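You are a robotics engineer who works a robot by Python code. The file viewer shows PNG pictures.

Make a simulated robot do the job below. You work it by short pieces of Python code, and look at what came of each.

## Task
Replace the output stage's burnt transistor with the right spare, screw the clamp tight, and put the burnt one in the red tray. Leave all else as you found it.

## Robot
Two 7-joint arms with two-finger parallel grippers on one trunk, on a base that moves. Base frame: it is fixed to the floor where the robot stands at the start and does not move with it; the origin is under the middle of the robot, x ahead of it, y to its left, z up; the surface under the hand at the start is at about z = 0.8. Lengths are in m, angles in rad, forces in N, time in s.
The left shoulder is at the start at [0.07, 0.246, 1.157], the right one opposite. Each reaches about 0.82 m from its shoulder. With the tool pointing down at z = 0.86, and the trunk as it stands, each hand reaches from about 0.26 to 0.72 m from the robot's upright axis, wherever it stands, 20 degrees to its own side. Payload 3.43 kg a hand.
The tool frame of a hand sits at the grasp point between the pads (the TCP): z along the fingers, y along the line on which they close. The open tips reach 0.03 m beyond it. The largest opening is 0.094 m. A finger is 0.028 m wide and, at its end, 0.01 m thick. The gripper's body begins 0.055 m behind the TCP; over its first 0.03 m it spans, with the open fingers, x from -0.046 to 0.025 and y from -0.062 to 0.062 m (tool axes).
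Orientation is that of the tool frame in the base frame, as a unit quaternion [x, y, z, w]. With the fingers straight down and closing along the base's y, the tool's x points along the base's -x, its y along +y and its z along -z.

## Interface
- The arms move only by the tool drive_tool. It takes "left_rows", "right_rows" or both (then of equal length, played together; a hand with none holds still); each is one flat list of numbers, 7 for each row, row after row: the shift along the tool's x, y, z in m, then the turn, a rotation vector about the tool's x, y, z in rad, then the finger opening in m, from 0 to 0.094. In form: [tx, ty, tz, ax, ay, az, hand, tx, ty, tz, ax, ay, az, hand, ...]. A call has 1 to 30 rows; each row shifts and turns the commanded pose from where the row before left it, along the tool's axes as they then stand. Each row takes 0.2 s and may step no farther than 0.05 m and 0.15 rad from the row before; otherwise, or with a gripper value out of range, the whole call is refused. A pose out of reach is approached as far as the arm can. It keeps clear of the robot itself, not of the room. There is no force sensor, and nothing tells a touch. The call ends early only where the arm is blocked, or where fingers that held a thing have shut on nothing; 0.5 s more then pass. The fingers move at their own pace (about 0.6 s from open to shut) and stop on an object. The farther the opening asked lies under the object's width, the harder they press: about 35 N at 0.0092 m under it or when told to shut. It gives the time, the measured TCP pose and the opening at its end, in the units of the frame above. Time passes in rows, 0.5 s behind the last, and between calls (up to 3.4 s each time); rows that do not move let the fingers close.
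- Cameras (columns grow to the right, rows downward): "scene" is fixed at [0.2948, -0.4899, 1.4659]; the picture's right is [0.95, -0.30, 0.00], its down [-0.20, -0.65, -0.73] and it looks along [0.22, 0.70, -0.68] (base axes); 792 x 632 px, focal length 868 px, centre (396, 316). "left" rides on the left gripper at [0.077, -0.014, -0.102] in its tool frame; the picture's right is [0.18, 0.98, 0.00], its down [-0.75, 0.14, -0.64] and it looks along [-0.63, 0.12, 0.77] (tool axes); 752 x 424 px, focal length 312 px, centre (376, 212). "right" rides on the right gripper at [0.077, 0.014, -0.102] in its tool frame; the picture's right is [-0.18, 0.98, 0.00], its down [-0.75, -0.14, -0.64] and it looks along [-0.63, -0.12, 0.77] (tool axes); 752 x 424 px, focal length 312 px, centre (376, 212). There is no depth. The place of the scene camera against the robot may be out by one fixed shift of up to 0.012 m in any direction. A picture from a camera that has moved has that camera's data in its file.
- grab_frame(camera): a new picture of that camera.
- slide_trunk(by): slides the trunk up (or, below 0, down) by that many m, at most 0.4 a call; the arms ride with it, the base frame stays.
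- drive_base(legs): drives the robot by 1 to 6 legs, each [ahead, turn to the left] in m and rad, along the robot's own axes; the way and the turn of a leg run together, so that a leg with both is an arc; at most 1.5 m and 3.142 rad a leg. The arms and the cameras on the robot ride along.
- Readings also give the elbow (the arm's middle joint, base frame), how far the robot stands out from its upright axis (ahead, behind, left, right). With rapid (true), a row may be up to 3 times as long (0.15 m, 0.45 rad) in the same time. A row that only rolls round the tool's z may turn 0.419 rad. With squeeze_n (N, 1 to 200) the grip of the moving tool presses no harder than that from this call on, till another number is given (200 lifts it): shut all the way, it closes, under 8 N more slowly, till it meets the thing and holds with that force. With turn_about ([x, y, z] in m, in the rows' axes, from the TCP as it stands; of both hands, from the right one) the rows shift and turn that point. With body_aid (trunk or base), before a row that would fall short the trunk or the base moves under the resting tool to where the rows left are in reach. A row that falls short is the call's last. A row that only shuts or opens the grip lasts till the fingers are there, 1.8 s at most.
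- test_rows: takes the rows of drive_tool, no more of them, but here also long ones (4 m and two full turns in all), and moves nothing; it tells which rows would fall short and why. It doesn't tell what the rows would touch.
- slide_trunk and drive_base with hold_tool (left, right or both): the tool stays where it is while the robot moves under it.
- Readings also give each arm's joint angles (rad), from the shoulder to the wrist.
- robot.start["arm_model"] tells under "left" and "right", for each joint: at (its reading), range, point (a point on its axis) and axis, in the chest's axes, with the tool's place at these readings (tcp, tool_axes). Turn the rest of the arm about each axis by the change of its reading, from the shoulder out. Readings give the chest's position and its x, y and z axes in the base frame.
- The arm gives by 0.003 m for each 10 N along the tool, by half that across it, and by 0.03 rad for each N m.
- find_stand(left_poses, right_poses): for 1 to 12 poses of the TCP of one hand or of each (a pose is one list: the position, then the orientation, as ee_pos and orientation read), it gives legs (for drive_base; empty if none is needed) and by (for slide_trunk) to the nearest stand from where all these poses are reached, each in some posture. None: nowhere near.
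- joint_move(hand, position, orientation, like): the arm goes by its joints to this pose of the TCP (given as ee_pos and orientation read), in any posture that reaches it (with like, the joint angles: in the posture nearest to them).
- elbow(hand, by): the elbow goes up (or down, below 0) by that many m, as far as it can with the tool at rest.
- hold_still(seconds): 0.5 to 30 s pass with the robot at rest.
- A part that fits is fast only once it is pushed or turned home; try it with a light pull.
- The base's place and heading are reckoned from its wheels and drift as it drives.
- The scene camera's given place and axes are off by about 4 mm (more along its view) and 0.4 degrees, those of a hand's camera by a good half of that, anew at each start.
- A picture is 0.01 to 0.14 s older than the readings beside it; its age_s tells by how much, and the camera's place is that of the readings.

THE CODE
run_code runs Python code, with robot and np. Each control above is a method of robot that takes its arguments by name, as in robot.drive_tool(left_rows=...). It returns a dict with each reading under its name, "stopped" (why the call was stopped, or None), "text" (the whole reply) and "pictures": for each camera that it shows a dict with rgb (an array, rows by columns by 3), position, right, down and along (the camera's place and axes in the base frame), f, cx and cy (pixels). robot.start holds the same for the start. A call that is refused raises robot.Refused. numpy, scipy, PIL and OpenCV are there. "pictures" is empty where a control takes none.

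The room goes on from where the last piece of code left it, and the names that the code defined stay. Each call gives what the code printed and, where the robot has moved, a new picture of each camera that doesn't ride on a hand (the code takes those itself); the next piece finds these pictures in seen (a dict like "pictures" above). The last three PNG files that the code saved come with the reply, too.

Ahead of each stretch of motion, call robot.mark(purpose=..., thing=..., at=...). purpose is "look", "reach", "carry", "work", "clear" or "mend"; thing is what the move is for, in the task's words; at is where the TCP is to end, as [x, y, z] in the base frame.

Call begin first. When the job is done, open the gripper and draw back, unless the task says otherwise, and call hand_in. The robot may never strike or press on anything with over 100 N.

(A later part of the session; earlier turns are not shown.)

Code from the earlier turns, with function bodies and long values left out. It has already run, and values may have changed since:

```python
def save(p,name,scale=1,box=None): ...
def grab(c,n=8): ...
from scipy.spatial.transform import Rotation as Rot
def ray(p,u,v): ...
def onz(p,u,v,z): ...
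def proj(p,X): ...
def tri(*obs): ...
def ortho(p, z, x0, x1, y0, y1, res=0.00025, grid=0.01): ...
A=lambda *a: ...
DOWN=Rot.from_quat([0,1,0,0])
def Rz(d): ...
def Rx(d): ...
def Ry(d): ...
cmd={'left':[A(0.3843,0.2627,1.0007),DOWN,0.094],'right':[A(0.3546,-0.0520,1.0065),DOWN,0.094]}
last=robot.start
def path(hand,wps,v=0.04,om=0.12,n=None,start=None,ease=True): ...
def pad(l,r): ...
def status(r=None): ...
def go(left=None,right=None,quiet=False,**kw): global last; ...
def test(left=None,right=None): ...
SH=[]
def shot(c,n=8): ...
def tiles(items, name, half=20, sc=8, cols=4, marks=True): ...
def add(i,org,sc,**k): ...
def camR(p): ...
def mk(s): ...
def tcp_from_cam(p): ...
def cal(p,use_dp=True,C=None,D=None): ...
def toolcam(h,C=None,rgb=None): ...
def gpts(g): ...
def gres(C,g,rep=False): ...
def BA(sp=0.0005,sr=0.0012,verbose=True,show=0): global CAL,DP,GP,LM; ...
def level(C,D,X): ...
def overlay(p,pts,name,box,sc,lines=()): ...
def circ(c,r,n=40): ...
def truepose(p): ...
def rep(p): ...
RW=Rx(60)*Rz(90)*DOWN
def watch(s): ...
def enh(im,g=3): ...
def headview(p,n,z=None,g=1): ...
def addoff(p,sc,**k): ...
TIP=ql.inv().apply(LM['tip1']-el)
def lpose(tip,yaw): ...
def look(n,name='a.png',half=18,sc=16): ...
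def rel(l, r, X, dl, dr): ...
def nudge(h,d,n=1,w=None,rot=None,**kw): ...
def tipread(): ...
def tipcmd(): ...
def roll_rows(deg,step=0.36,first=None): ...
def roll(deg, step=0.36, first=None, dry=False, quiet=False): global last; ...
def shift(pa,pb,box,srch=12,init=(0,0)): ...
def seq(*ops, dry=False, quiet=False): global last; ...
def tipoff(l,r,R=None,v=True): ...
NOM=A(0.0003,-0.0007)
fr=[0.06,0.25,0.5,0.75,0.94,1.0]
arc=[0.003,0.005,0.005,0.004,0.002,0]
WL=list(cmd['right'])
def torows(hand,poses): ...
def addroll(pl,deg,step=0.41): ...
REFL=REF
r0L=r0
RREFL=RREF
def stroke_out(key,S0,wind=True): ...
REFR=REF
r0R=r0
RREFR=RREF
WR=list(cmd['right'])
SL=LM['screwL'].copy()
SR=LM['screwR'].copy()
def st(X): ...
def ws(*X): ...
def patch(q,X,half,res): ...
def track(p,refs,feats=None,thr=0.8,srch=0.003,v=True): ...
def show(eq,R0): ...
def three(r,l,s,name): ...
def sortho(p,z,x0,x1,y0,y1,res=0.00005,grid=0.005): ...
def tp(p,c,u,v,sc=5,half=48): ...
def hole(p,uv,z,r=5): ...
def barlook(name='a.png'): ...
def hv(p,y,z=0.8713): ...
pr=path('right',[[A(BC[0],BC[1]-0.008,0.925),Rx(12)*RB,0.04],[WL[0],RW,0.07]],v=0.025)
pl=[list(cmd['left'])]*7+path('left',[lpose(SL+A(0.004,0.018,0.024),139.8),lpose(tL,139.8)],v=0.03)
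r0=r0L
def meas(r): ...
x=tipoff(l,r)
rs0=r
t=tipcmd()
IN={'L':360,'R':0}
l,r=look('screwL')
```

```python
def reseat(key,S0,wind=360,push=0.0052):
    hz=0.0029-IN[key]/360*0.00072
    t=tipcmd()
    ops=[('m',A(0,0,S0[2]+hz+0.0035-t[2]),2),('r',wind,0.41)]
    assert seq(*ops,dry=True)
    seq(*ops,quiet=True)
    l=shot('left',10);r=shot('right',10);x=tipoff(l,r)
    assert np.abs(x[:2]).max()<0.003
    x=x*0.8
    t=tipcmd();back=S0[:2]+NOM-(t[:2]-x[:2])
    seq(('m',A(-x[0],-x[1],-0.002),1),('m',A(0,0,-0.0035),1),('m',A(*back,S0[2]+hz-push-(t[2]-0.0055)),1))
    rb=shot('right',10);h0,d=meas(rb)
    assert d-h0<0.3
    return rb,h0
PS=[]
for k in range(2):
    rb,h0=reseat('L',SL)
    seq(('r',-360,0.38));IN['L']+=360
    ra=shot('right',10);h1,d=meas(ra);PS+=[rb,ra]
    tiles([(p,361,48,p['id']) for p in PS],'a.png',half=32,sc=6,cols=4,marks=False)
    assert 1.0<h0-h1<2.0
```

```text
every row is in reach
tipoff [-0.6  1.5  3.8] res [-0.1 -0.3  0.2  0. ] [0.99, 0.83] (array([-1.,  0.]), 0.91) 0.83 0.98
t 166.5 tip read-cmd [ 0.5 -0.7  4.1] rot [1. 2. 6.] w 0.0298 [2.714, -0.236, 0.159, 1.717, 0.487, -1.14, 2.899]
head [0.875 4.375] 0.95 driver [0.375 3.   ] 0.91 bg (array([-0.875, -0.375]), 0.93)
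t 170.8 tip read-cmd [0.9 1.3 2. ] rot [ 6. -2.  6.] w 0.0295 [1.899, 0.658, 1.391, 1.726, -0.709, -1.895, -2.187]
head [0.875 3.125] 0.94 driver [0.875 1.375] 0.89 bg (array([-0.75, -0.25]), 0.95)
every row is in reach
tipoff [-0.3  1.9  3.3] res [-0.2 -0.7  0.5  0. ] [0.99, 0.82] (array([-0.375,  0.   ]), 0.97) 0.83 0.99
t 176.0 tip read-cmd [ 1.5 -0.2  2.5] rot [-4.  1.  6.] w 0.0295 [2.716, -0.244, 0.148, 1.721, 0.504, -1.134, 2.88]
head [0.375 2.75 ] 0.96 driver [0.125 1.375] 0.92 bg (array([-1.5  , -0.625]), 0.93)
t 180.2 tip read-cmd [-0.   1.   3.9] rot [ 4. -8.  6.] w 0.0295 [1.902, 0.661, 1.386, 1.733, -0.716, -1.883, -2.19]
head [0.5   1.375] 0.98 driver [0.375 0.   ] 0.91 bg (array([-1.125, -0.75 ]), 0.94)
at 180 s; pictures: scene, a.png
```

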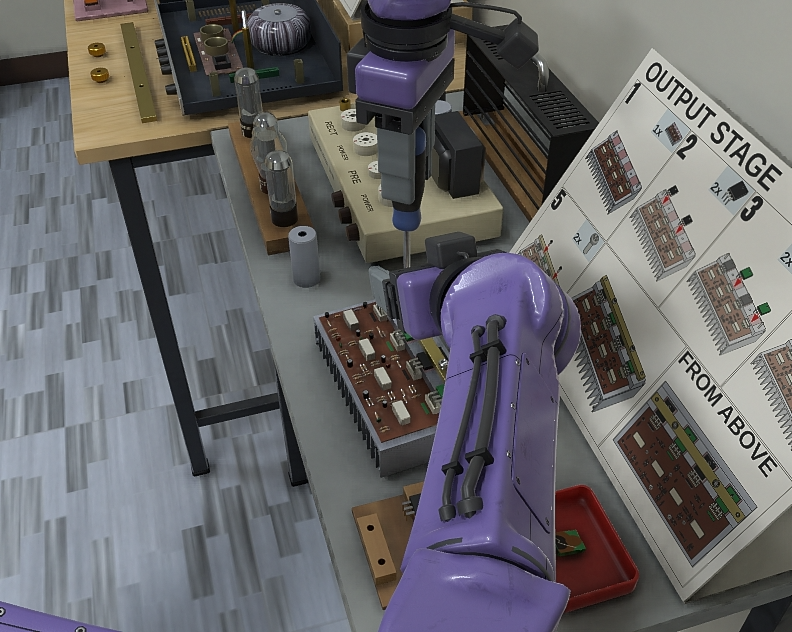

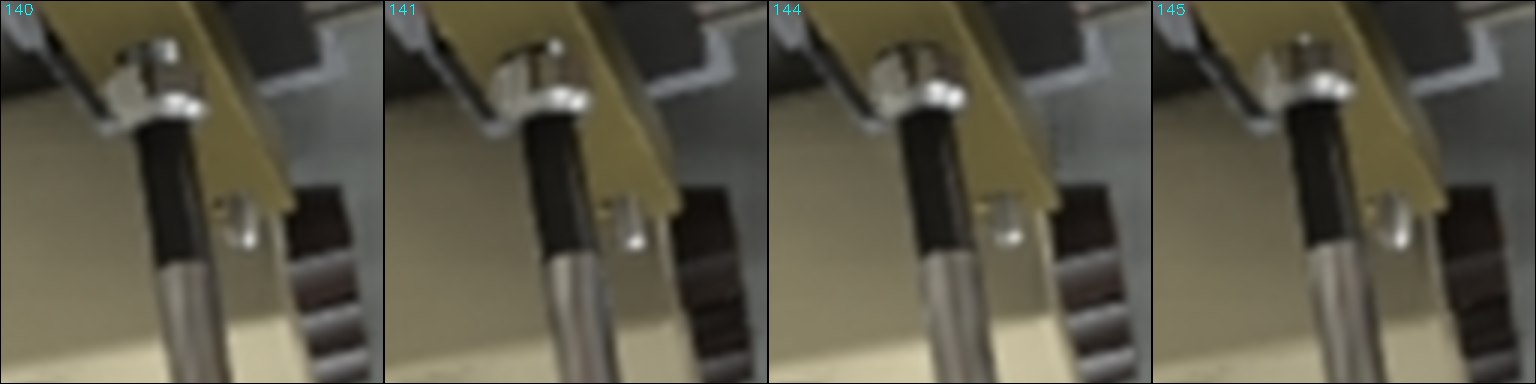

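```python
def feel(key):
    l=shot('left',6);r=shot('right',10)
    lag=((Rot.from_quat(last['left_orientation'])*cmd['left'][1].inv()).as_rotvec()[2]+(tcp_from_cam(l)[1]*cmd['left'][1].inv()).as_rotvec()[2])/2*1e3
    print('IN',IN[key],'lag %.1f'%lag,'w',last['left_width'],end=' ');h,d=meas(r);return lag,h,d,l,r
rb,h0=reseat('L',SL,push=0.0066)
seq(('r',-255,0.38));IN['L']+=255
F=[feel('L')]
for k in range(8):
    if F[-1][0]>14 or F[-1][2]-F[-1][1]>-0.6: break
    seq(('r',-15,0.14));IN['L']+=15;F.append(feel('L'))
tiles([(f[4],361,48,f[4]['id']) for f in F[-4:]],'a.png',half=32,sc=6,cols=4,marks=False)
tiles([(p,378,165,p['id']) for p in (SH[16],F[0][3],F[-1][3])],'b.png',half=110,sc=2,cols=3,marks=False)
```

```text
every row is in reach
tipoff [0.1 1.4 2. ] res [-0.2 -0.5  0.4  0. ] [0.99, 0.82] (array([-0.5,  0. ]), 0.96) 0.84 0.96
t 185.6 tip read-cmd [ 0.2 -0.6  5.5] rot [3. 1. 4.] w 0.0295 [2.714, -0.253, 0.147, 1.717, 0.511, -1.136, 2.878]
head [0.125 1.375] 0.96 driver [-0.375 -0.125] 0.9 bg (array([-1.625, -0.625]), 0.94)
t 188.6 tip read-cmd [-0.4  0.6  4.8] rot [ 6.  6. 10.] w 0.0295 [2.213, 0.548, 0.997, 1.71, -0.579, -1.592, -0.592]
IN 1335 lag 8.7 w 0.0295 head [0.25  0.375] 0.98 driver [-0.375 -1.   ] 0.96 bg (array([-1.25 , -0.625]), 0.96)
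t 189.5 tip read-cmd [0.3 0.8 4.7] rot [5. 3. 6.] w 0.0295 [2.176, 0.567, 1.044, 1.712, -0.6, -1.625, -0.826]
IN 1350 lag 6.7 w 0.0295 head [0.125 0.25 ] 0.97 driver [-0.5 -1. ] 0.92 bg (array([-1.25, -0.75]), 0.95)
t 190.6 tip read-cmd [-0.2  1.1  5.5] rot [ 3. -1.  2.] w 0.0295 [2.121, 0.6, 1.115, 1.723, -0.639, -1.672, -1.045]
IN 1365 lag 3.5 w 0.0295 head [0.125 0.125] 0.97 driver [-1.375 -0.875] 0.86 bg (array([-1.25, -0.75]), 0.94)
t 191.8 tip read-cmd [-0.5  0.5  5.2] rot [ 4. -1.  6.] w 0.0295 [2.087, 0.611, 1.157, 1.723, -0.653, -1.707, -1.276]
IN 1380 lag 6.9 w 0.0295 head [0.125 0.125] 0.96 driver [-0.375 -1.25 ] 0.84 bg (array([-0.875, -0.625]), 0.96)
t 192.8 tip read-cmd [0.7 1.  4.8] rot [ 2. -8.  8.] w 0.0295 [2.037, 0.634, 1.222, 1.735, -0.682, -1.751, -1.496]
IN 1395 lag 7.4 w 0.0295 head [ 0.25  -0.125] 0.97 driver [ 0.25  -1.625] 0.98 bg (array([-1.   , -0.625]), 0.94)
t 193.8 tip read-cmd [0.9 0.5 4.7] rot [-4. -4.  6.] w 0.0295 [1.998, 0.646, 1.267, 1.728, -0.688, -1.784, -1.742]
IN 1410 lag 6.7 w 0.0295 head [0.125 0.   ] 0.98 driver [ 0.    -1.375] 0.97 bg (array([-1.125, -0.75 ]), 0.95)
t 194.9 tip read-cmd [1.2 0.7 4.7] rot [-5. -5.  7.] w 0.0295 [1.944, 0.661, 1.332, 1.735, -0.705, -1.831, -1.969]
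IN 1425 lag 7.2 w 0.0295 head [0.125 0.   ] 0.98 driver [ 0.125 -1.375] 0.95 bg (array([-0.875, -0.625]), 0.95)
t 195.8 tip read-cmd [-0.3  0.6  5.2] rot [-1. -2. 12.] w 0.0295 [1.913, 0.661, 1.37, 1.728, -0.71, -1.868, -2.203]
IN 1440 lag 12.3 w 0.0295 head [ 0.   -0.25] 0.98 driver [ 0.  -1.5] 0.92 bg (array([-1.25, -0.75]), 0.94)
t 196.8 tip read-cmd [ 0.5 -0.7  5. ] rot [-7. -1. 12.] w 0.0295 [1.866, 0.672, 1.426, 1.731, -0.721, -1.909, -2.433]
IN 1455 lag 13.9 w 0.0295 head [ 0.25  -0.125] 0.98 driver [-0.125 -1.5  ] 0.88 bg (array([-1.25 , -0.875]), 0.93)
at 197 s; pictures: scene, a.png, b.png
```

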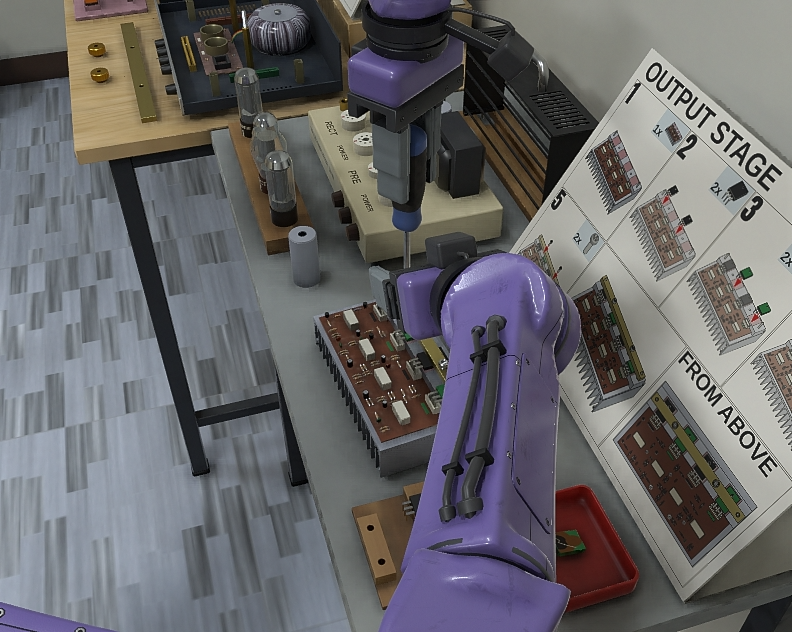

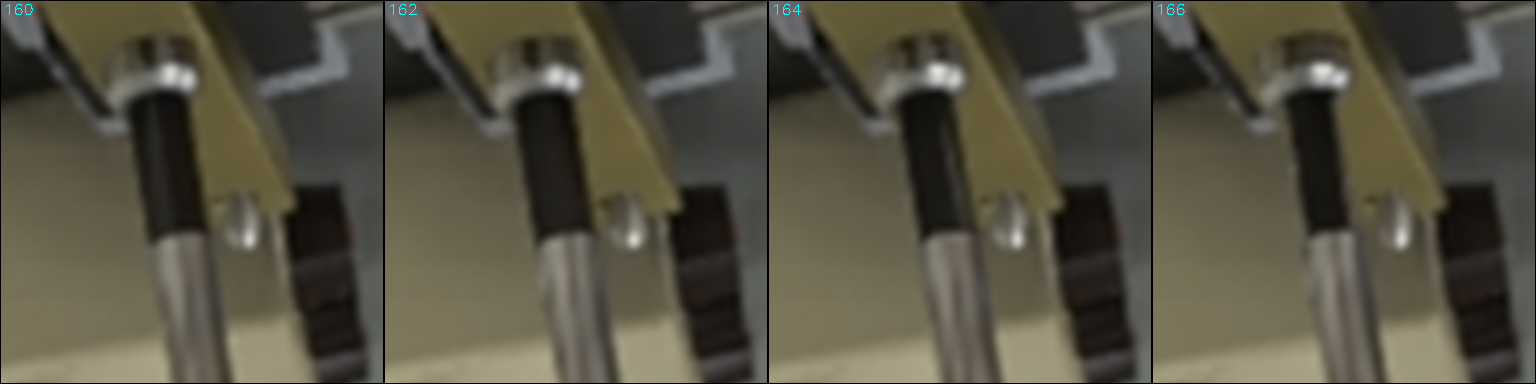

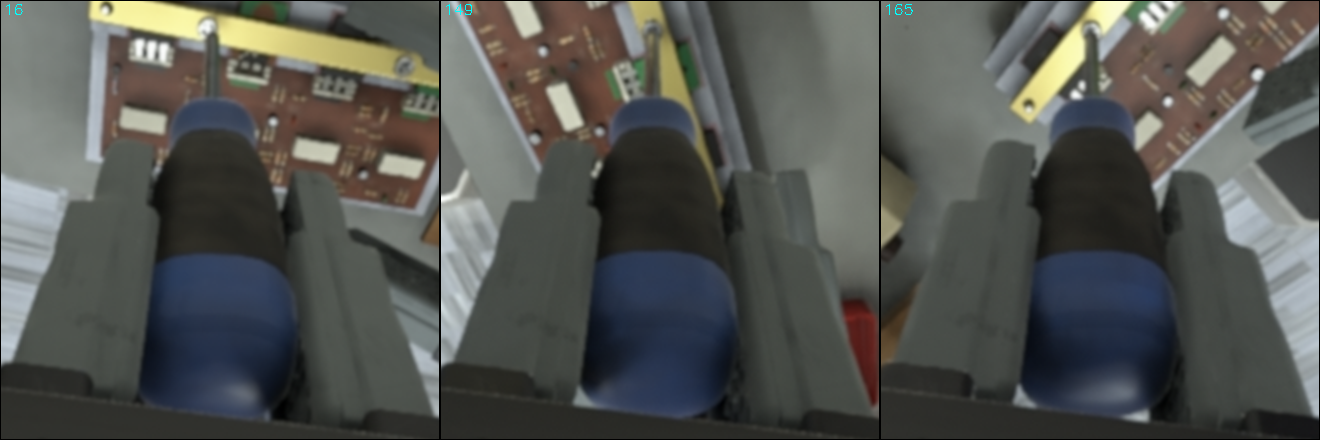

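```python
def tlag(l):
    e,q=track(l,[70,14,71],thr=0.75,v=False);return ((q*l['cmd']['left'][1].inv()).as_rotvec()[2]*1e3).round(1)
print([tlag(f[3]) for f in F[-5:]])
seq(('r',-36,0.14),dry=True)
seq(('r',-12,0.14));IN['L']+=12;F.append(feel('L'));print(tlag(F[-1][3]))
tiles([(f[4],361,48,f[4]['id']) for f in F[-3:]],'a.png',half=32,sc=7,cols=3,marks=False)
```

```text
[np.float64(10.8), np.float64(10.2), np.float64(9.0), np.float64(15.1), np.float64(17.7)]
every row is in reach
t 197.9 tip read-cmd [1.2 0.9 4. ] rot [ 1. -3. 12.] w 0.03 [1.838, 0.67, 1.457, 1.73, -0.726, -1.939, -2.621]
IN 1467 lag 12.7 w 0.03 head [ 0.25 -0.25] 0.98 driver [ 0.125 -1.625] 0.92 bg (array([-1.875, -0.75 ]), 0.93)
14.7
at 198 s; pictures: scene, a.png
```

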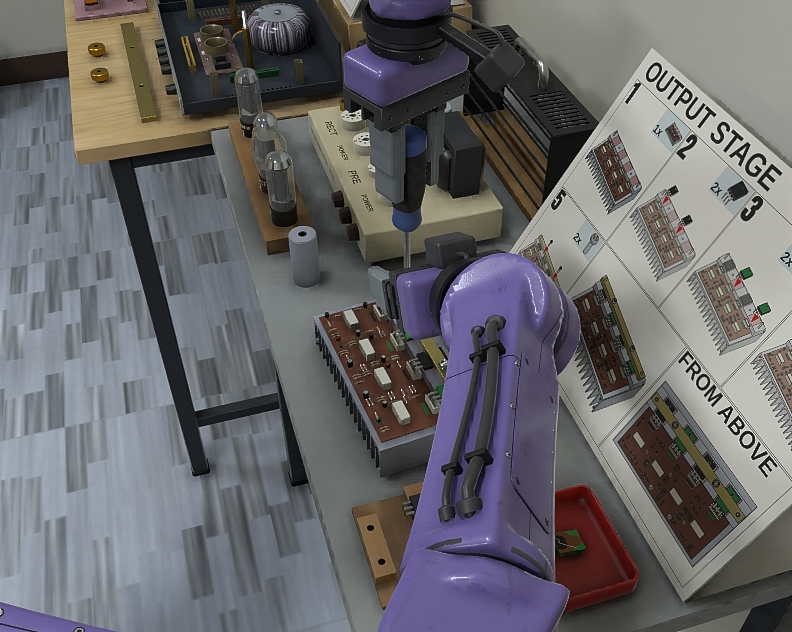

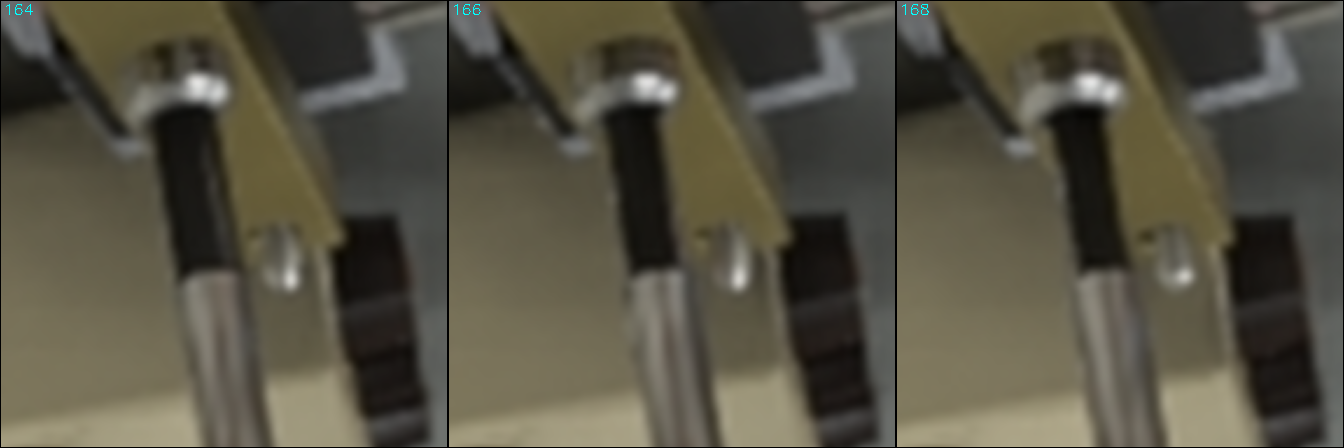

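```python
def gam(p,g=0.6):
    q=dict(p);q['rgb']=(255*(p['rgb']/255.)**g).astype(np.uint8);return q
l_now=shot('left',24)
tiles([(gam(p),378,190,p['id']) for p in (F[-4][3],F[-2][3],l_now)],'a.png',half=85,sc=3,cols=3,marks=False)
def edge(p):
    im=p['rgb'].astype(float);b=im[...,2]-im[...,0];out=[]
    for u in range(350,411,6):
        col=b[170:205,u-1:u+2].mean(1);lo,hi=col[:4].mean(),col[-4:].mean();k=np.argmax(col>(lo+hi)/2)
        out.append(170+k-1+((lo+hi)/2-col[k-1])/(col[k]-col[k-1]))
    return np.array(out)
e0=edge(SH[130]);print(e0.round(1))
for f in F: print(f[3]['id'],(edge(f[3])-e0).round(1))
```

```text
[183.5 181.6 180.7 180.2 180.2 180.2 180.5 181.6 183.2 186.2 191.8]
149 [-0.3 -0.5 -0.2 -0.1 -0.  -0.2 -0.3 -0.4 -0.5 -0.5 -0.3]
151 [-0.3 -0.2 -0.3 -0.3 -0.2 -0.3 -0.4 -0.5 -0.4 -0.6 -0.3]
153 [-0.3 -0.1 -0.2 -0.1 -0.3 -0.3 -0.4 -0.6 -0.6 -0.6 -0.5]
155 [-0.2 -0.3 -0.3 -0.2 -0.4 -0.4 -0.5 -0.6 -0.5 -0.6 -0.3]
157 [-0.2 -0.3 -0.3 -0.3 -0.4 -0.3 -0.4 -0.6 -0.6 -0.5 -0.4]
159 [-0.4 -0.3 -0.3 -0.3 -0.4 -0.4 -0.5 -0.6 -0.5 -0.4 -0.4]
161 [-0.4 -0.3 -0.4 -0.4 -0.4 -0.4 -0.5 -0.6 -0.5 -0.4 -0.3]
163 [-0.3 -0.3 -0.4 -0.2 -0.3 -0.3 -0.3 -0.4 -0.3 -0.3 -0.4]
165 [-0.3 -0.3 -0.3 -0.2 -0.3 -0.2 -0.1 -0.   0.  -0.2 -0.7]
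167 [-0.2 -0.2 -0.1  0.  -0.1  0.  -0.1 -0.2 -0.1 -0.4 -0.8]
at 198 s; pictures: a.png
```

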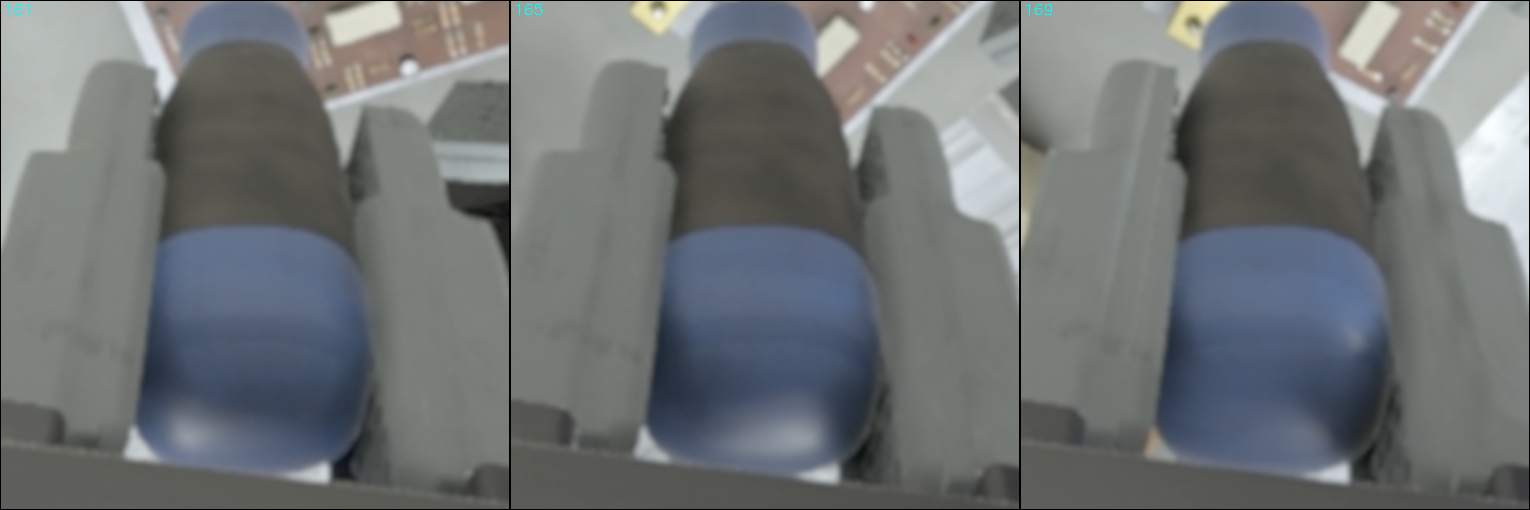

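```python
for k in range(2):
    seq(('r',-12,0.14));IN['L']+=12;F.append(feel('L'));tl=tlag(F[-1][3]);print(tl,(edge(F[-1][3])-e0).round(1))
    if tl>24 or F[-1][2]-F[-1][1]>-0.7: break
tiles([(f[4],361,48,f[4]['id']) for f in F[-3:]],'a.png',half=32,sc=7,cols=3,marks=False)
tiles([(f[3],374,72,f[3]['id']) for f in F[-3:]],'b.png',half=16,sc=12,cols=3,marks=False)
```

```text
t 198.9 tip read-cmd [ 0.6 -1.3  3.8] rot [-3. -3. 17.] w 0.03 [1.789, 0.677, 1.517, 1.735, -0.738, -1.983, -2.796]
IN 1479 lag 17.1 w 0.03 head [ 0.25 -0.25] 0.97 driver [ 0.375 -1.625] 0.95 bg (array([-1.75, -0.75]), 0.93)
18.5 [-0.   0.1  0.1  0.2  0.1  0.2  0.  -0.1 -0.2 -0.4 -0.8]
t 199.8 tip read-cmd [ 0.9 -1.1  3.8] rot [-1. -4. 24.] w 0.03 [1.765, 0.679, 1.546, 1.737, -0.74, -2.009, -2.983]
IN 1491 lag 22.7 w 0.03 head [ 0.375 -0.375] 0.97 driver [ 0.625 -1.625] 0.96 bg (array([-1.375, -0.625]), 0.93)
20.7 [ 0.3  0.1  0.1  0.2  0.1  0.1 -0.1 -0.2 -0.3 -0.5 -0.9]
at 200 s; pictures: scene, a.png, b.png
```

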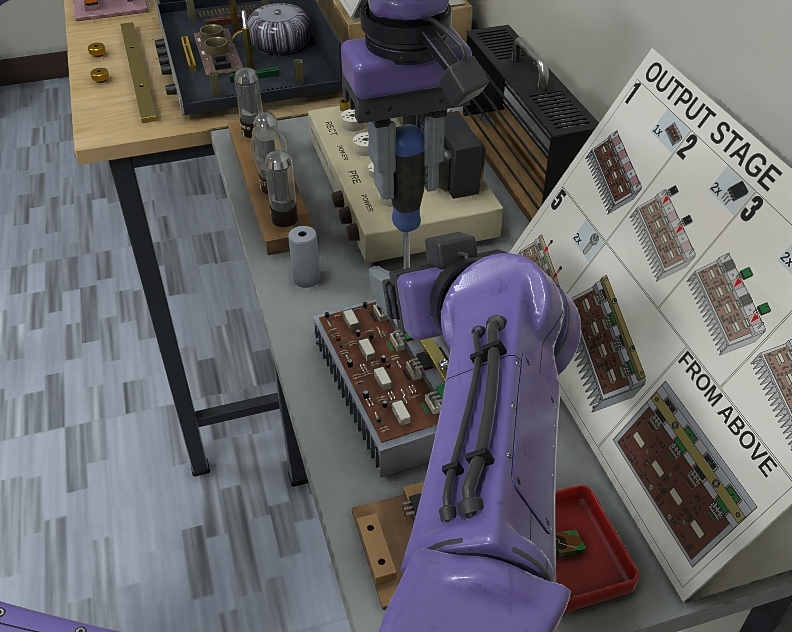

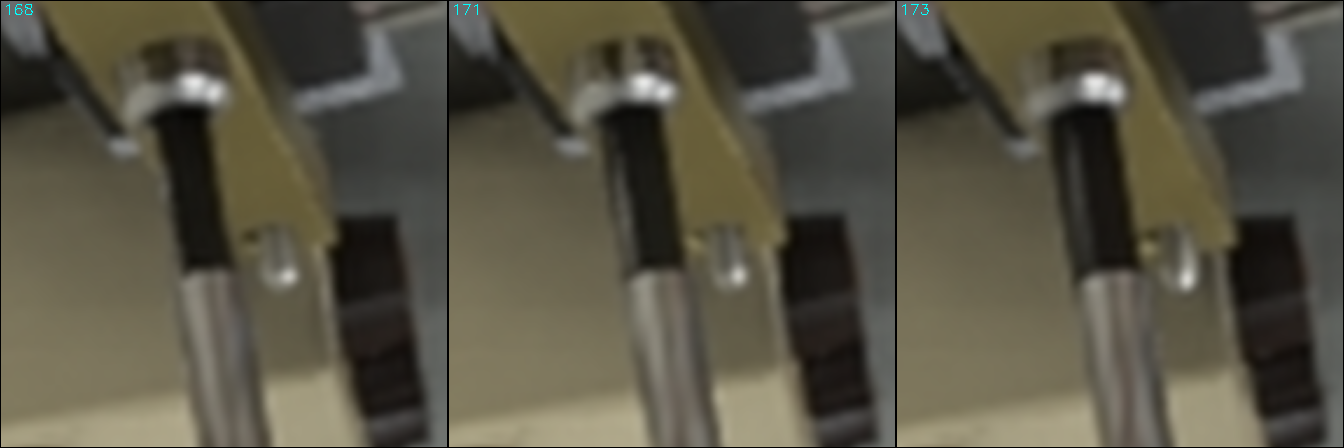

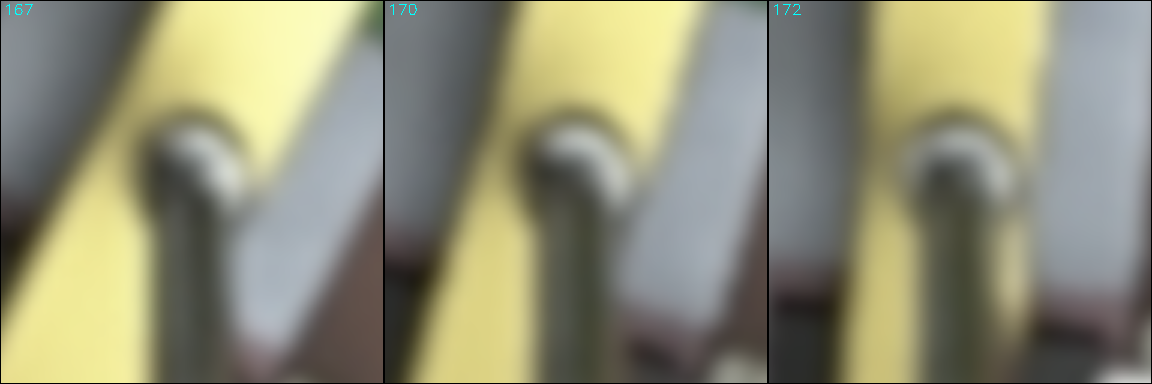

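```python
t=tipcmd()
seq(('r',5,0.2),('m',A(0,0,SL[2]+0.003-t[2]),2),('r',91,0.41))
l,r=look('screwL');track(l,[70,14,71],thr=0.75)
e,q=truepose(l);print('tip by tracking',(e+q.apply(TIP)-SL)*1e3,shift(SH[16],l,(368,78,380,92),3))
print(np.degrees((cmd['left'][1]*DOWN.inv()).as_rotvec()))
```

```text
t 202.1 tip read-cmd [ 0.1  1.  -0.5] rot [-2.  2.  8.] w 0.0293 [2.054, 0.63, 1.211, 1.723, -0.653, -1.754, -1.508]
track 174 16 pts, median 0.16 outl 2 [ 0.2 -0.9  0.6 -0.4 -0.2  0.8]
tip by tracking [-0.3315  0.6017  2.6839] (array([-0.5 , -0.75]), 0.98)
[   0.     0.  -175.2]
at 202 s; pictures: scene, a.png
```

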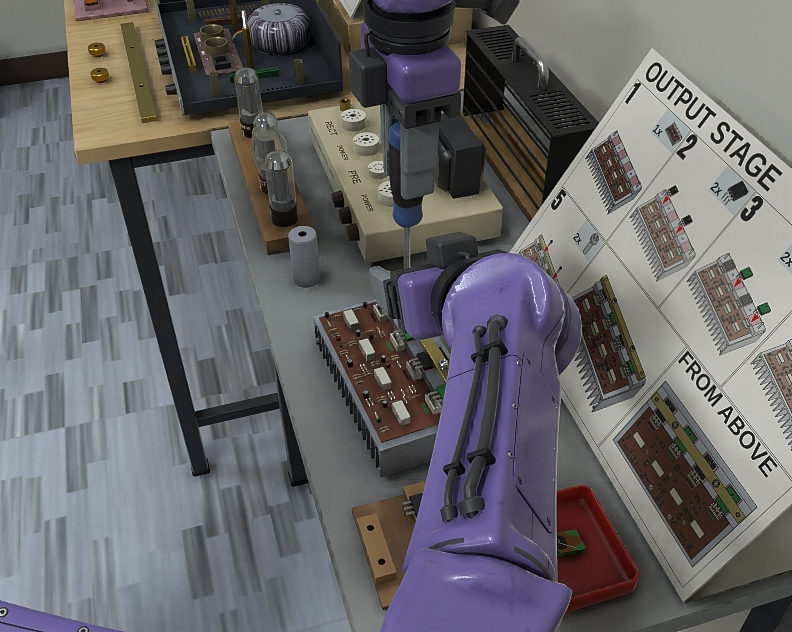

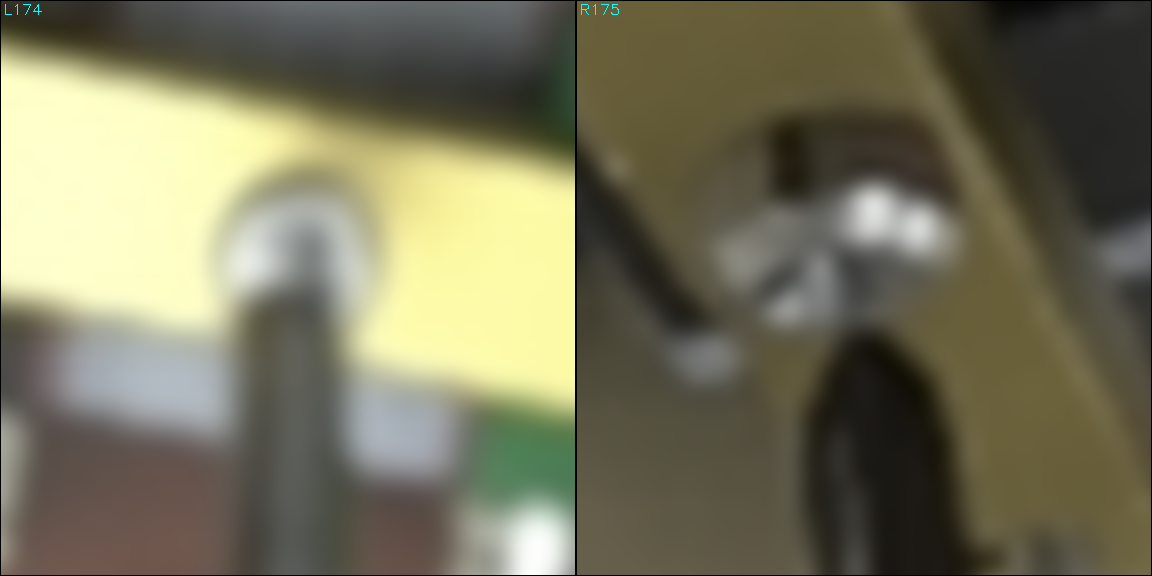

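```python
t=tipcmd()
seq(('m',A(0.0006,-0.0005,-0.003),1),('m',A(0,0,-0.004),1),('m',A(-0.0006,0.0005,SL[2]-0.0078-(t[2]-0.007)),1))
IN['L']-=6
F.append(feel('L'));print(tlag(F[-1][3]))
for k in range(3):
    seq(('r',-18,0.16));IN['L']+=18;F.append(feel('L'));tl=tlag(F[-1][3]);print(tl,(edge(F[-1][3])-e0).round(1))
    if tl>30 or F[-1][2]-F[-1][1]>-0.6: break
tiles([(f[4],361,48,f[4]['id']) for f in F[-4:]],'a.png',half=32,sc=6,cols=4,marks=False)
```

```text
t 203.1 tip read-cmd [0.6 1.1 5.6] rot [-4. -6.  6.] w 0.0293 [2.046, 0.632, 1.208, 1.728, -0.674, -1.737, -1.515]
IN 1485 lag 7.1 w 0.0293 head [ 0.375 -0.25 ] 0.97 driver [ 0.   -1.75] 0.98 bg (array([-2.25 , -0.875]), 0.93)
8.8
t 204.1 tip read-cmd [1.9 0.2 6.6] rot [ 2. -4. 22.] w 0.0298 [2.009, 0.637, 1.253, 1.726, -0.684, -1.778, -1.782]
IN 1503 lag 21.4 w 0.0298 head [ 0.375 -0.375] 0.98 driver [ 0.25 -1.75] 0.95 bg (array([-1.875, -0.625]), 0.94)
23.7 [-0.3 -0.3 -0.4 -0.5 -0.4 -0.4 -0.5 -0.6 -0.7 -0.6 -0.4]
t 205.1 tip read-cmd [ 1.7 -0.2  6.6] rot [-2. -1. 27.] w 0.0298 [1.946, 0.654, 1.328, 1.728, -0.703, -1.833, -2.051]
IN 1521 lag 27.9 w 0.0298 head [ 0.375 -0.375] 0.98 driver [ 0.    -1.625] 0.95 bg (array([-1.75 , -0.625]), 0.94)
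30.4 [-0.4 -0.2 -0.3 -0.4 -0.4 -0.5 -0.6 -0.7 -0.8 -0.5 -0.4]
at 205 s; pictures: scene, a.png
```

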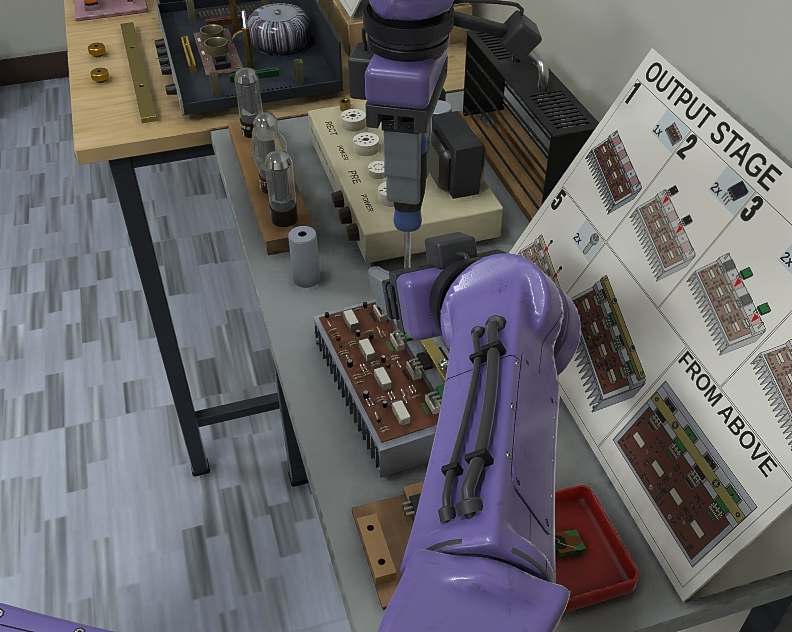

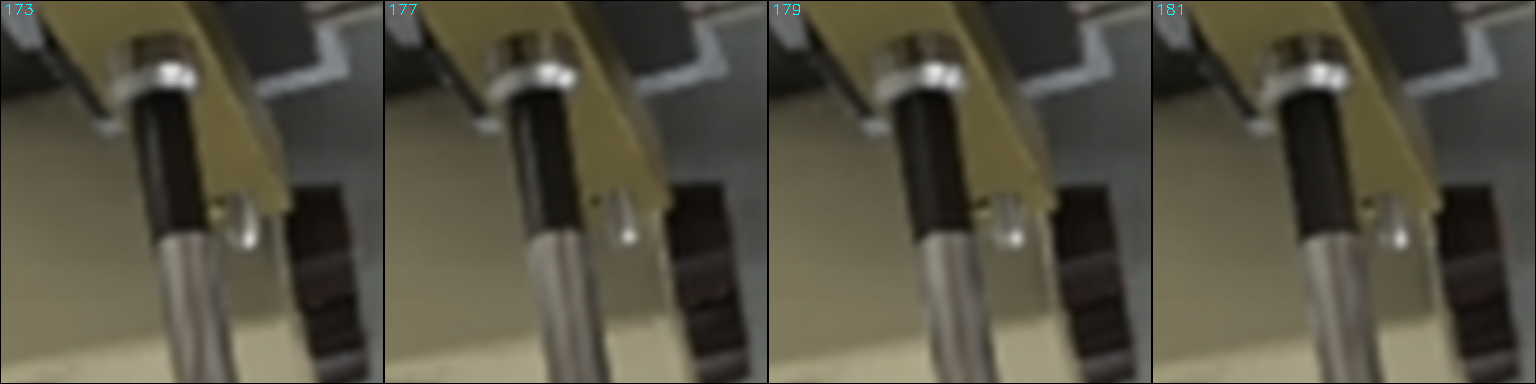

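```python
FL=F
t0=tipcmd();t1=SR+A(0.0003,-0.0003,0.0068);yaw=-211.2
print((cmd['left'][1].inv()*Rz(yaw)*DOWN).magnitude())
yaw+=5
pl=[lpose(t0+A(0,0,0.003),yaw),lpose(t0+A(0,0,0.009),yaw),lpose(t0+A(0,0,0.014),yaw)];ta=t0+A(0,0,0.014)
for f_,a_ in zip(fr,arc):
    yaw+=7.5;pl.append(lpose(ta+(t1-ta)*f_+A(0,0,a_),yaw))
rest=117-yaw
fin=lpose(t1,117)[0];dlt=fin-pl[-1][0]
for k,f_ in enumerate(fr): pl[3+k][0]=pl[3+k][0]+dlt*f_
pl=addroll(pl,rest)
pr=[list(cmd['right'])]*2+[[WL[0]+(WR[0]-WL[0])*f_,RW,0.07] for f_ in (0.07,0.25,0.5,0.75,0.93,1.0)]
test(left=pl,right=pr)
```

```text
3.552713678800501e-15
every row is in reach
at 205 s; pictures: scene
```

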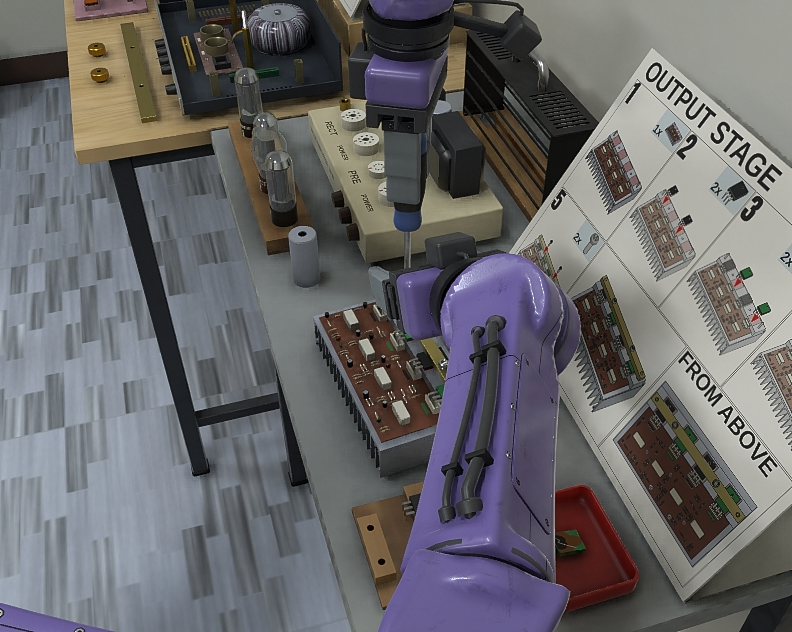

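```python
robot.mark(purpose='reach',thing='right clamp screw',at=[float(x) for x in pl[-1][0]])
go(left=pl,right=pr)
REF=REFR;r0=r0R;RREF=RREFR
l,r=look('screwR');x=tipoff(l,r);meas(r)
track(l,[70,14,71],thr=0.75);e,q=truepose(l);print('tip by tracking',(e+q.apply(TIP)-SR)*1e3)
```

```text
left [0.5077 0.0404 1.0516] err mm [1.6 0.2 0.7] rot mrad [ 4. -0.  8.] w 0.0297 q [2.642, -0.293, 0.326, 1.536, 0.435, -1.225, 2.765]
right [ 0.5067 -0.022   0.9559] err mm [ 0.   0.6 -1.6] rot mrad [ 2. -0.  6.] w 0.0711 q [1.311, 0.801, 1.599, 1.716, -0.639, -0.845, -0.913]
t 210.1 chest [-0.0001, -0.0001, 1.1581] stopped None
tipoff [0.4 3.  5.3] res [-0.7 -0.8  0.7  0. ] [0.95, 0.94] (array([-0.125,  0.   ]), 0.87) 0.8 0.86
head [1. 6.] 0.95 driver [-3.625  1.375] 0.57 bg (array([-0.25, -1.  ]), 0.82)
track 182 11 pts, median 0.44 outl 2 [ 0.9  0.5  1.7  1.1 -0.8  0.4]
tip by tracking [1.0748 0.9727 7.3935]
at 210 s; pictures: scene, a.png
```

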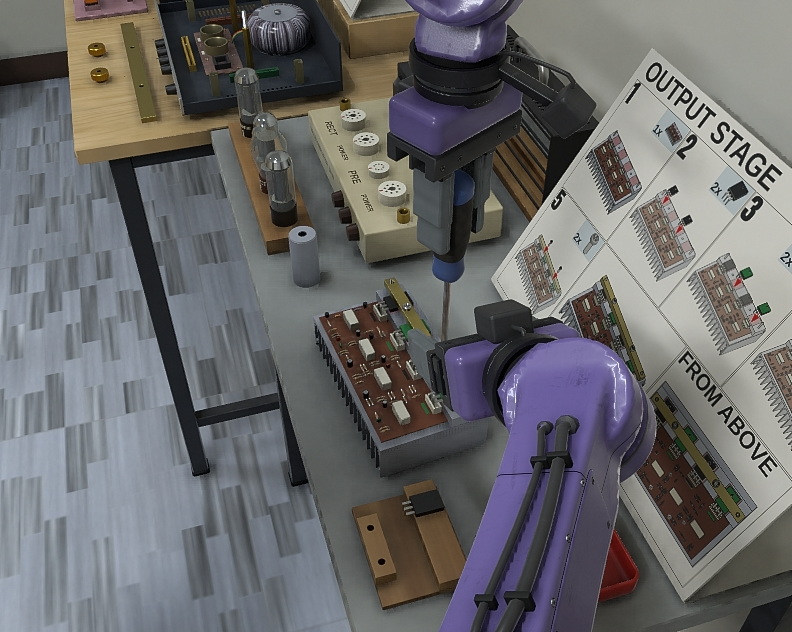

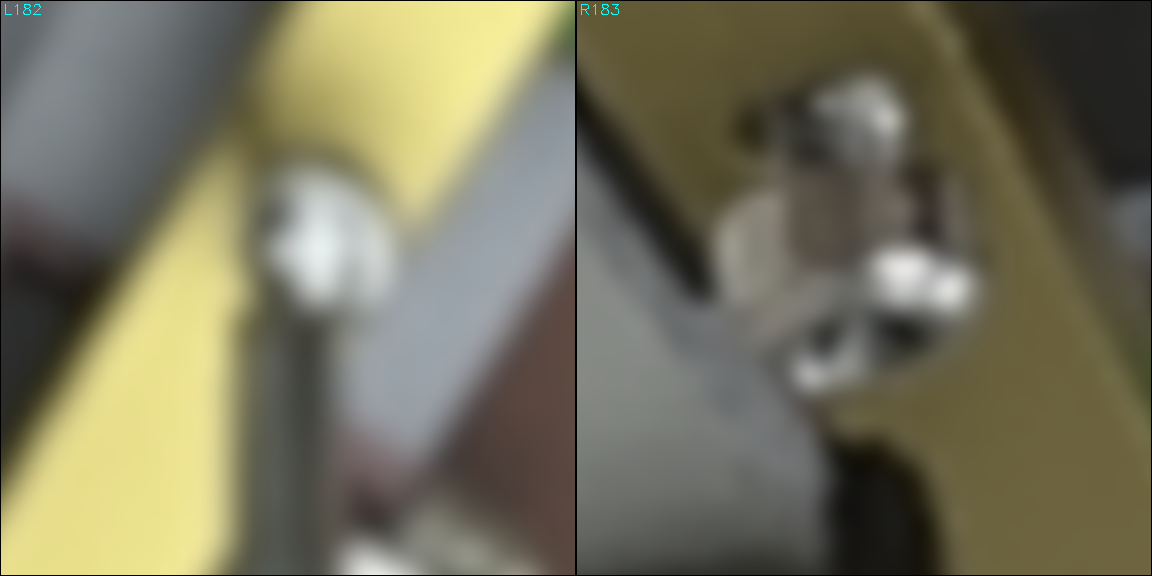

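```python
x,res=rel(l,r,SR,A(-34,40)/16,A(-3,105)/16);print(x,res)
REF=dict(REF,l=l,r=r,x=x+A(0,0,0.003),rt=(351,42,364,54))
robot.mark(purpose='work',thing='right clamp screw',at=[float(v) for v in lpose(SR-A(0,0,0.0025),117)[0]])
seq(('m',A(-0.8*x[0],-0.8*x[1],-0.0022),1),quiet=True)
l,r=look('screwR');x=tipoff(l,r)
assert np.abs(x[:2]).max()<0.0014
t=tipcmd()
seq(('m',A(-0.6*x[0],-0.6*x[1],-0.002),1),('m',A(0,0,-0.0042),2))
rb=shot('right',10);h0,d=meas(rb);print(tipcmd()-SR)
assert d-h0<0.3
t=tipcmd()
seq(('m',A(*(SR[:2]+NOM-t[:2]),-0.0005),1),('r',-360,0.33,[0.3,0.5]));IN['R']=360
ra=shot('right',10);h1,d=meas(ra)
tiles([(p,361,48,p['id']) for p in (rb,ra)],'a.png',half=32,sc=7,cols=2,marks=False)
```

```text
[0.0008 0.0021 0.0025] [-0.15   -0.1518  0.1464  0.0032]
tipoff [-0.3  0.6  3.3] res [ 0.2  0.2 -0.2 -0. ] [1.0, 0.99] (array([-0.25,  0.  ]), 0.9) 0.99 0.79
t 211.7 tip read-cmd [-0.1  1.2  2.1] rot [ 2. -1.  4.] w 0.0297 [2.615, -0.243, 0.374, 1.543, 0.339, -1.201, 2.813]
head [0.875 5.75 ] 0.88 driver [-0.375  4.125] 0.81 bg (array([-1.125, -1.375]), 0.81)
[-0.0002 -0.0024 -0.0016]
t 216.9 tip read-cmd [-0.3  1.   2.3] rot [1. 2. 6.] w 0.0297 [1.689, 0.398, 1.639, 1.543, -0.756, -2.084, -2.37]
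head [0.5  4.25] 0.93 driver [-0.625  2.625] 0.88 bg (array([-1.25 , -1.375]), 0.81)
at 217 s; pictures: scene, a.png
```

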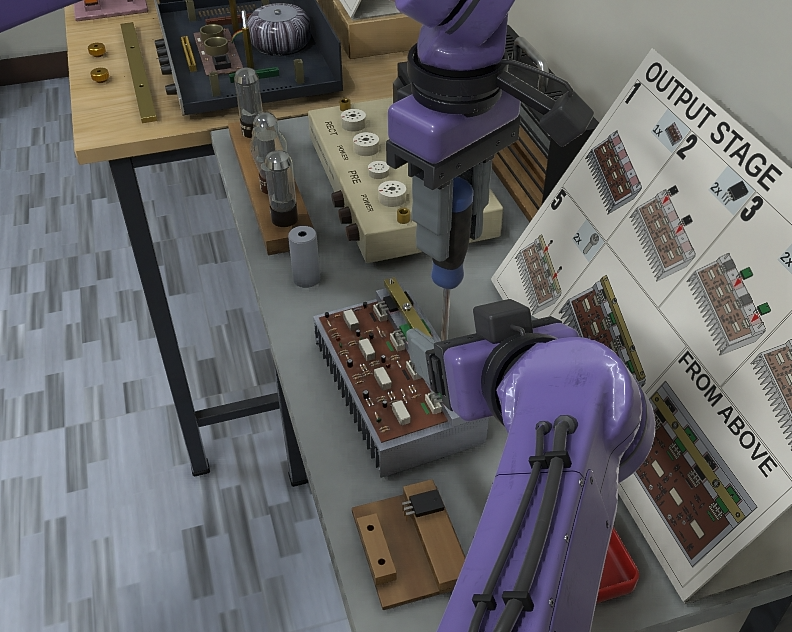

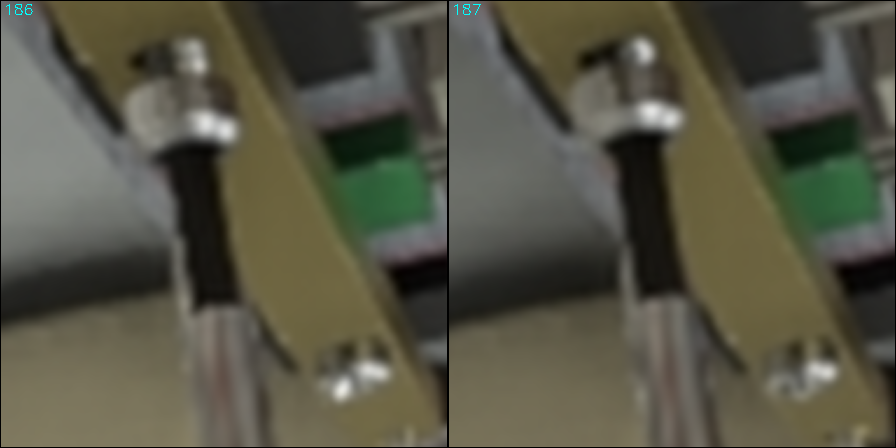

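```python
PS=[];F=[]
for k in range(3):
    rb,h0=reseat('R',SR,push=0.0052 if k<2 else 0.0066)
    if k==2: assert h0>1.05
    seq(('r',-360,0.38));IN['R']+=360
    F.append(feel('R'));print(tlag(F[-1][3]));PS+=[F[-1][4]]
    tiles([(p,361,48,p['id']) for p in PS],'a.png',half=32,sc=7,cols=3,marks=False)
    assert 1.0<h0-F[-1][1]<2.0
```

```text
every row is in reach
tipoff [1.  1.  4.3] res [ 0.1  0.1 -0.1 -0. ] [1.0, 1.0] (array([0.375, 0.   ]), 0.98) 1.0 0.87
t 222.0 tip read-cmd [ 0.5 -0.6  3.2] rot [-0. -0.  1.] w 0.0297 [2.618, -0.262, 0.353, 1.541, 0.375, -1.204, 2.786]
head [0.375 4.125] 0.93 driver [-0.75   2.875] 0.86 bg (array([-1.5 , -1.75]), 0.81)
t 226.1 tip read-cmd [ 1.8 -0.4  3.4] rot [1. 2. 4.] w 0.0296 [1.703, 0.396, 1.621, 1.536, -0.747, -2.07, -2.388]
IN 720 lag 3.5 w 0.0296 head [0.125 2.625] 0.96 driver [-1.   1.5] 0.9 bg (array([-1.5 , -1.75]), 0.82)
5.5
every row is in reach
tipoff [0.7 0.9 3.4] res [-0.1 -0.1  0.1  0. ] [1.0, 1.0] (array([0.75, 0.  ]), 0.94) 0.99 0.82
t 231.5 tip read-cmd [1.8 1.4 4.4] rot [ 9. -1.  1.] w 0.0297 [2.623, -0.288, 0.337, 1.536, 0.405, -1.21, 2.773]
head [0.    2.625] 0.95 driver [-1.25   1.375] 0.91 bg (array([-1.5 , -1.75]), 0.81)
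t 235.6 tip read-cmd [-0.8  1.1  2.6] rot [ 3.  1. -2.] w 0.0297 [1.716, 0.398, 1.606, 1.543, -0.75, -2.051, -2.398]
IN 1080 lag 0.2 w 0.0297 head [-0.125  0.875] 0.98 driver [-0.875 -0.125] 0.91 bg (array([-1.375, -1.75 ]), 0.83)
9.0
every row is in reach
tipoff [ 0.5 -0.5  6.9] res [ 0.3  0.3 -0.3 -0. ] [1.0, 1.0] (array([0.75, 0.  ]), 0.89) 0.99 0.82
t 240.9 tip read-cmd [-0.4  0.   4.9] rot [-2. -3.  3.] w 0.0296 [2.613, -0.244, 0.365, 1.548, 0.346, -1.192, 2.798]
head [-0.375  0.875] 0.96 driver [-1.375  0.125] 0.9 bg (array([-2., -2.]), 0.82)
Traceback (most recent call last):
  File "code81", line 5, in <module>
    if k==2: assert h0>1.05
                    ^^^^^^^
AssertionError
at 241 s; pictures: scene, a.png
```

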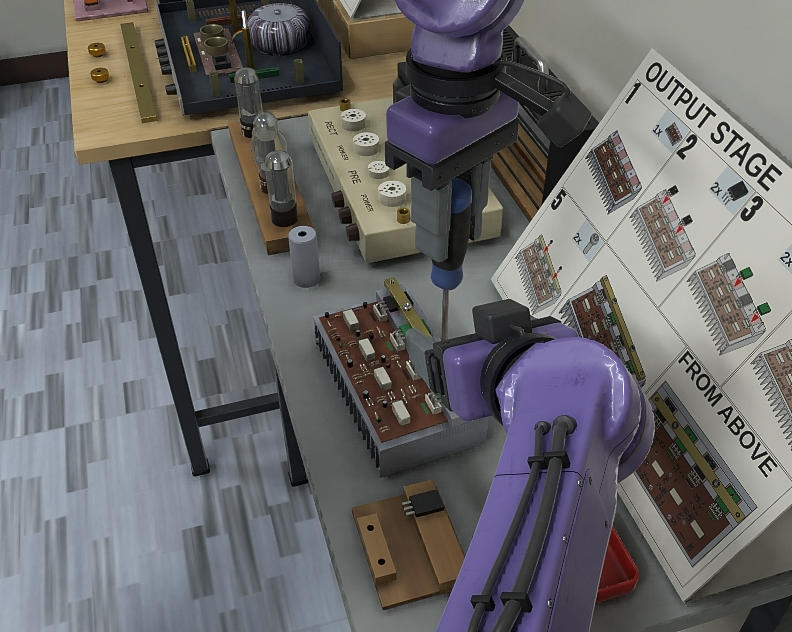

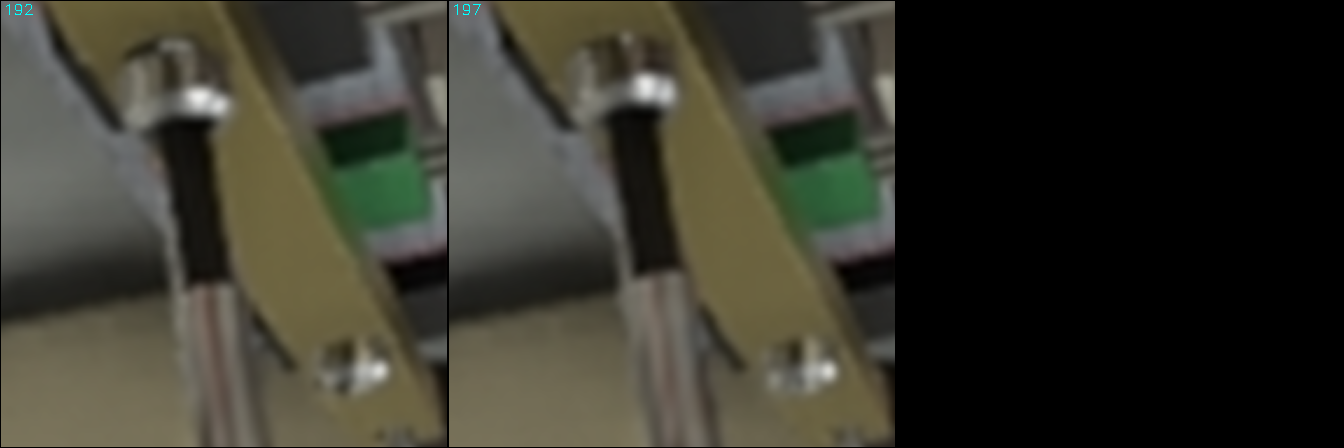

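```python
seq(('r',-300,0.38));IN['R']+=300
F.append(feel('R'));tl=tlag(F[-1][3]);print(tl)
if F[-1][0]<11:
    seq(('r',-65,0.25));IN['R']+=65
    F.append(feel('R'));tl=tlag(F[-1][3]);print(tl)
tiles([(f[4],361,48,f[4]['id']) for f in F[-3:]],'a.png',half=32,sc=7,cols=3,marks=False)
```

```text
t 244.4 tip read-cmd [-1.  -0.2  4.6] rot [ 6. -2.  4.] w 0.0297 [1.859, 0.387, 1.426, 1.541, -0.707, -1.88, -1.459]
IN 1380 lag 4.8 w 0.0297 head [-0.5  -0.25] 0.98 driver [-0.5 -1.5] 0.93 bg (array([-1.5  , -1.625]), 0.82)
10.3
t 246.0 tip read-cmd [1.2 0.3 4.7] rot [ 2. -1.  7.] w 0.0297 [1.663, 0.398, 1.662, 1.546, -0.771, -2.101, -2.445]
IN 1445 lag 8.2 w 0.0297 head [-0.5 -0.5] 0.98 driver [-1.125 -1.375] 0.92 bg (array([-1.375, -1.5  ]), 0.81)
10.8
at 246 s; pictures: scene, a.png
```

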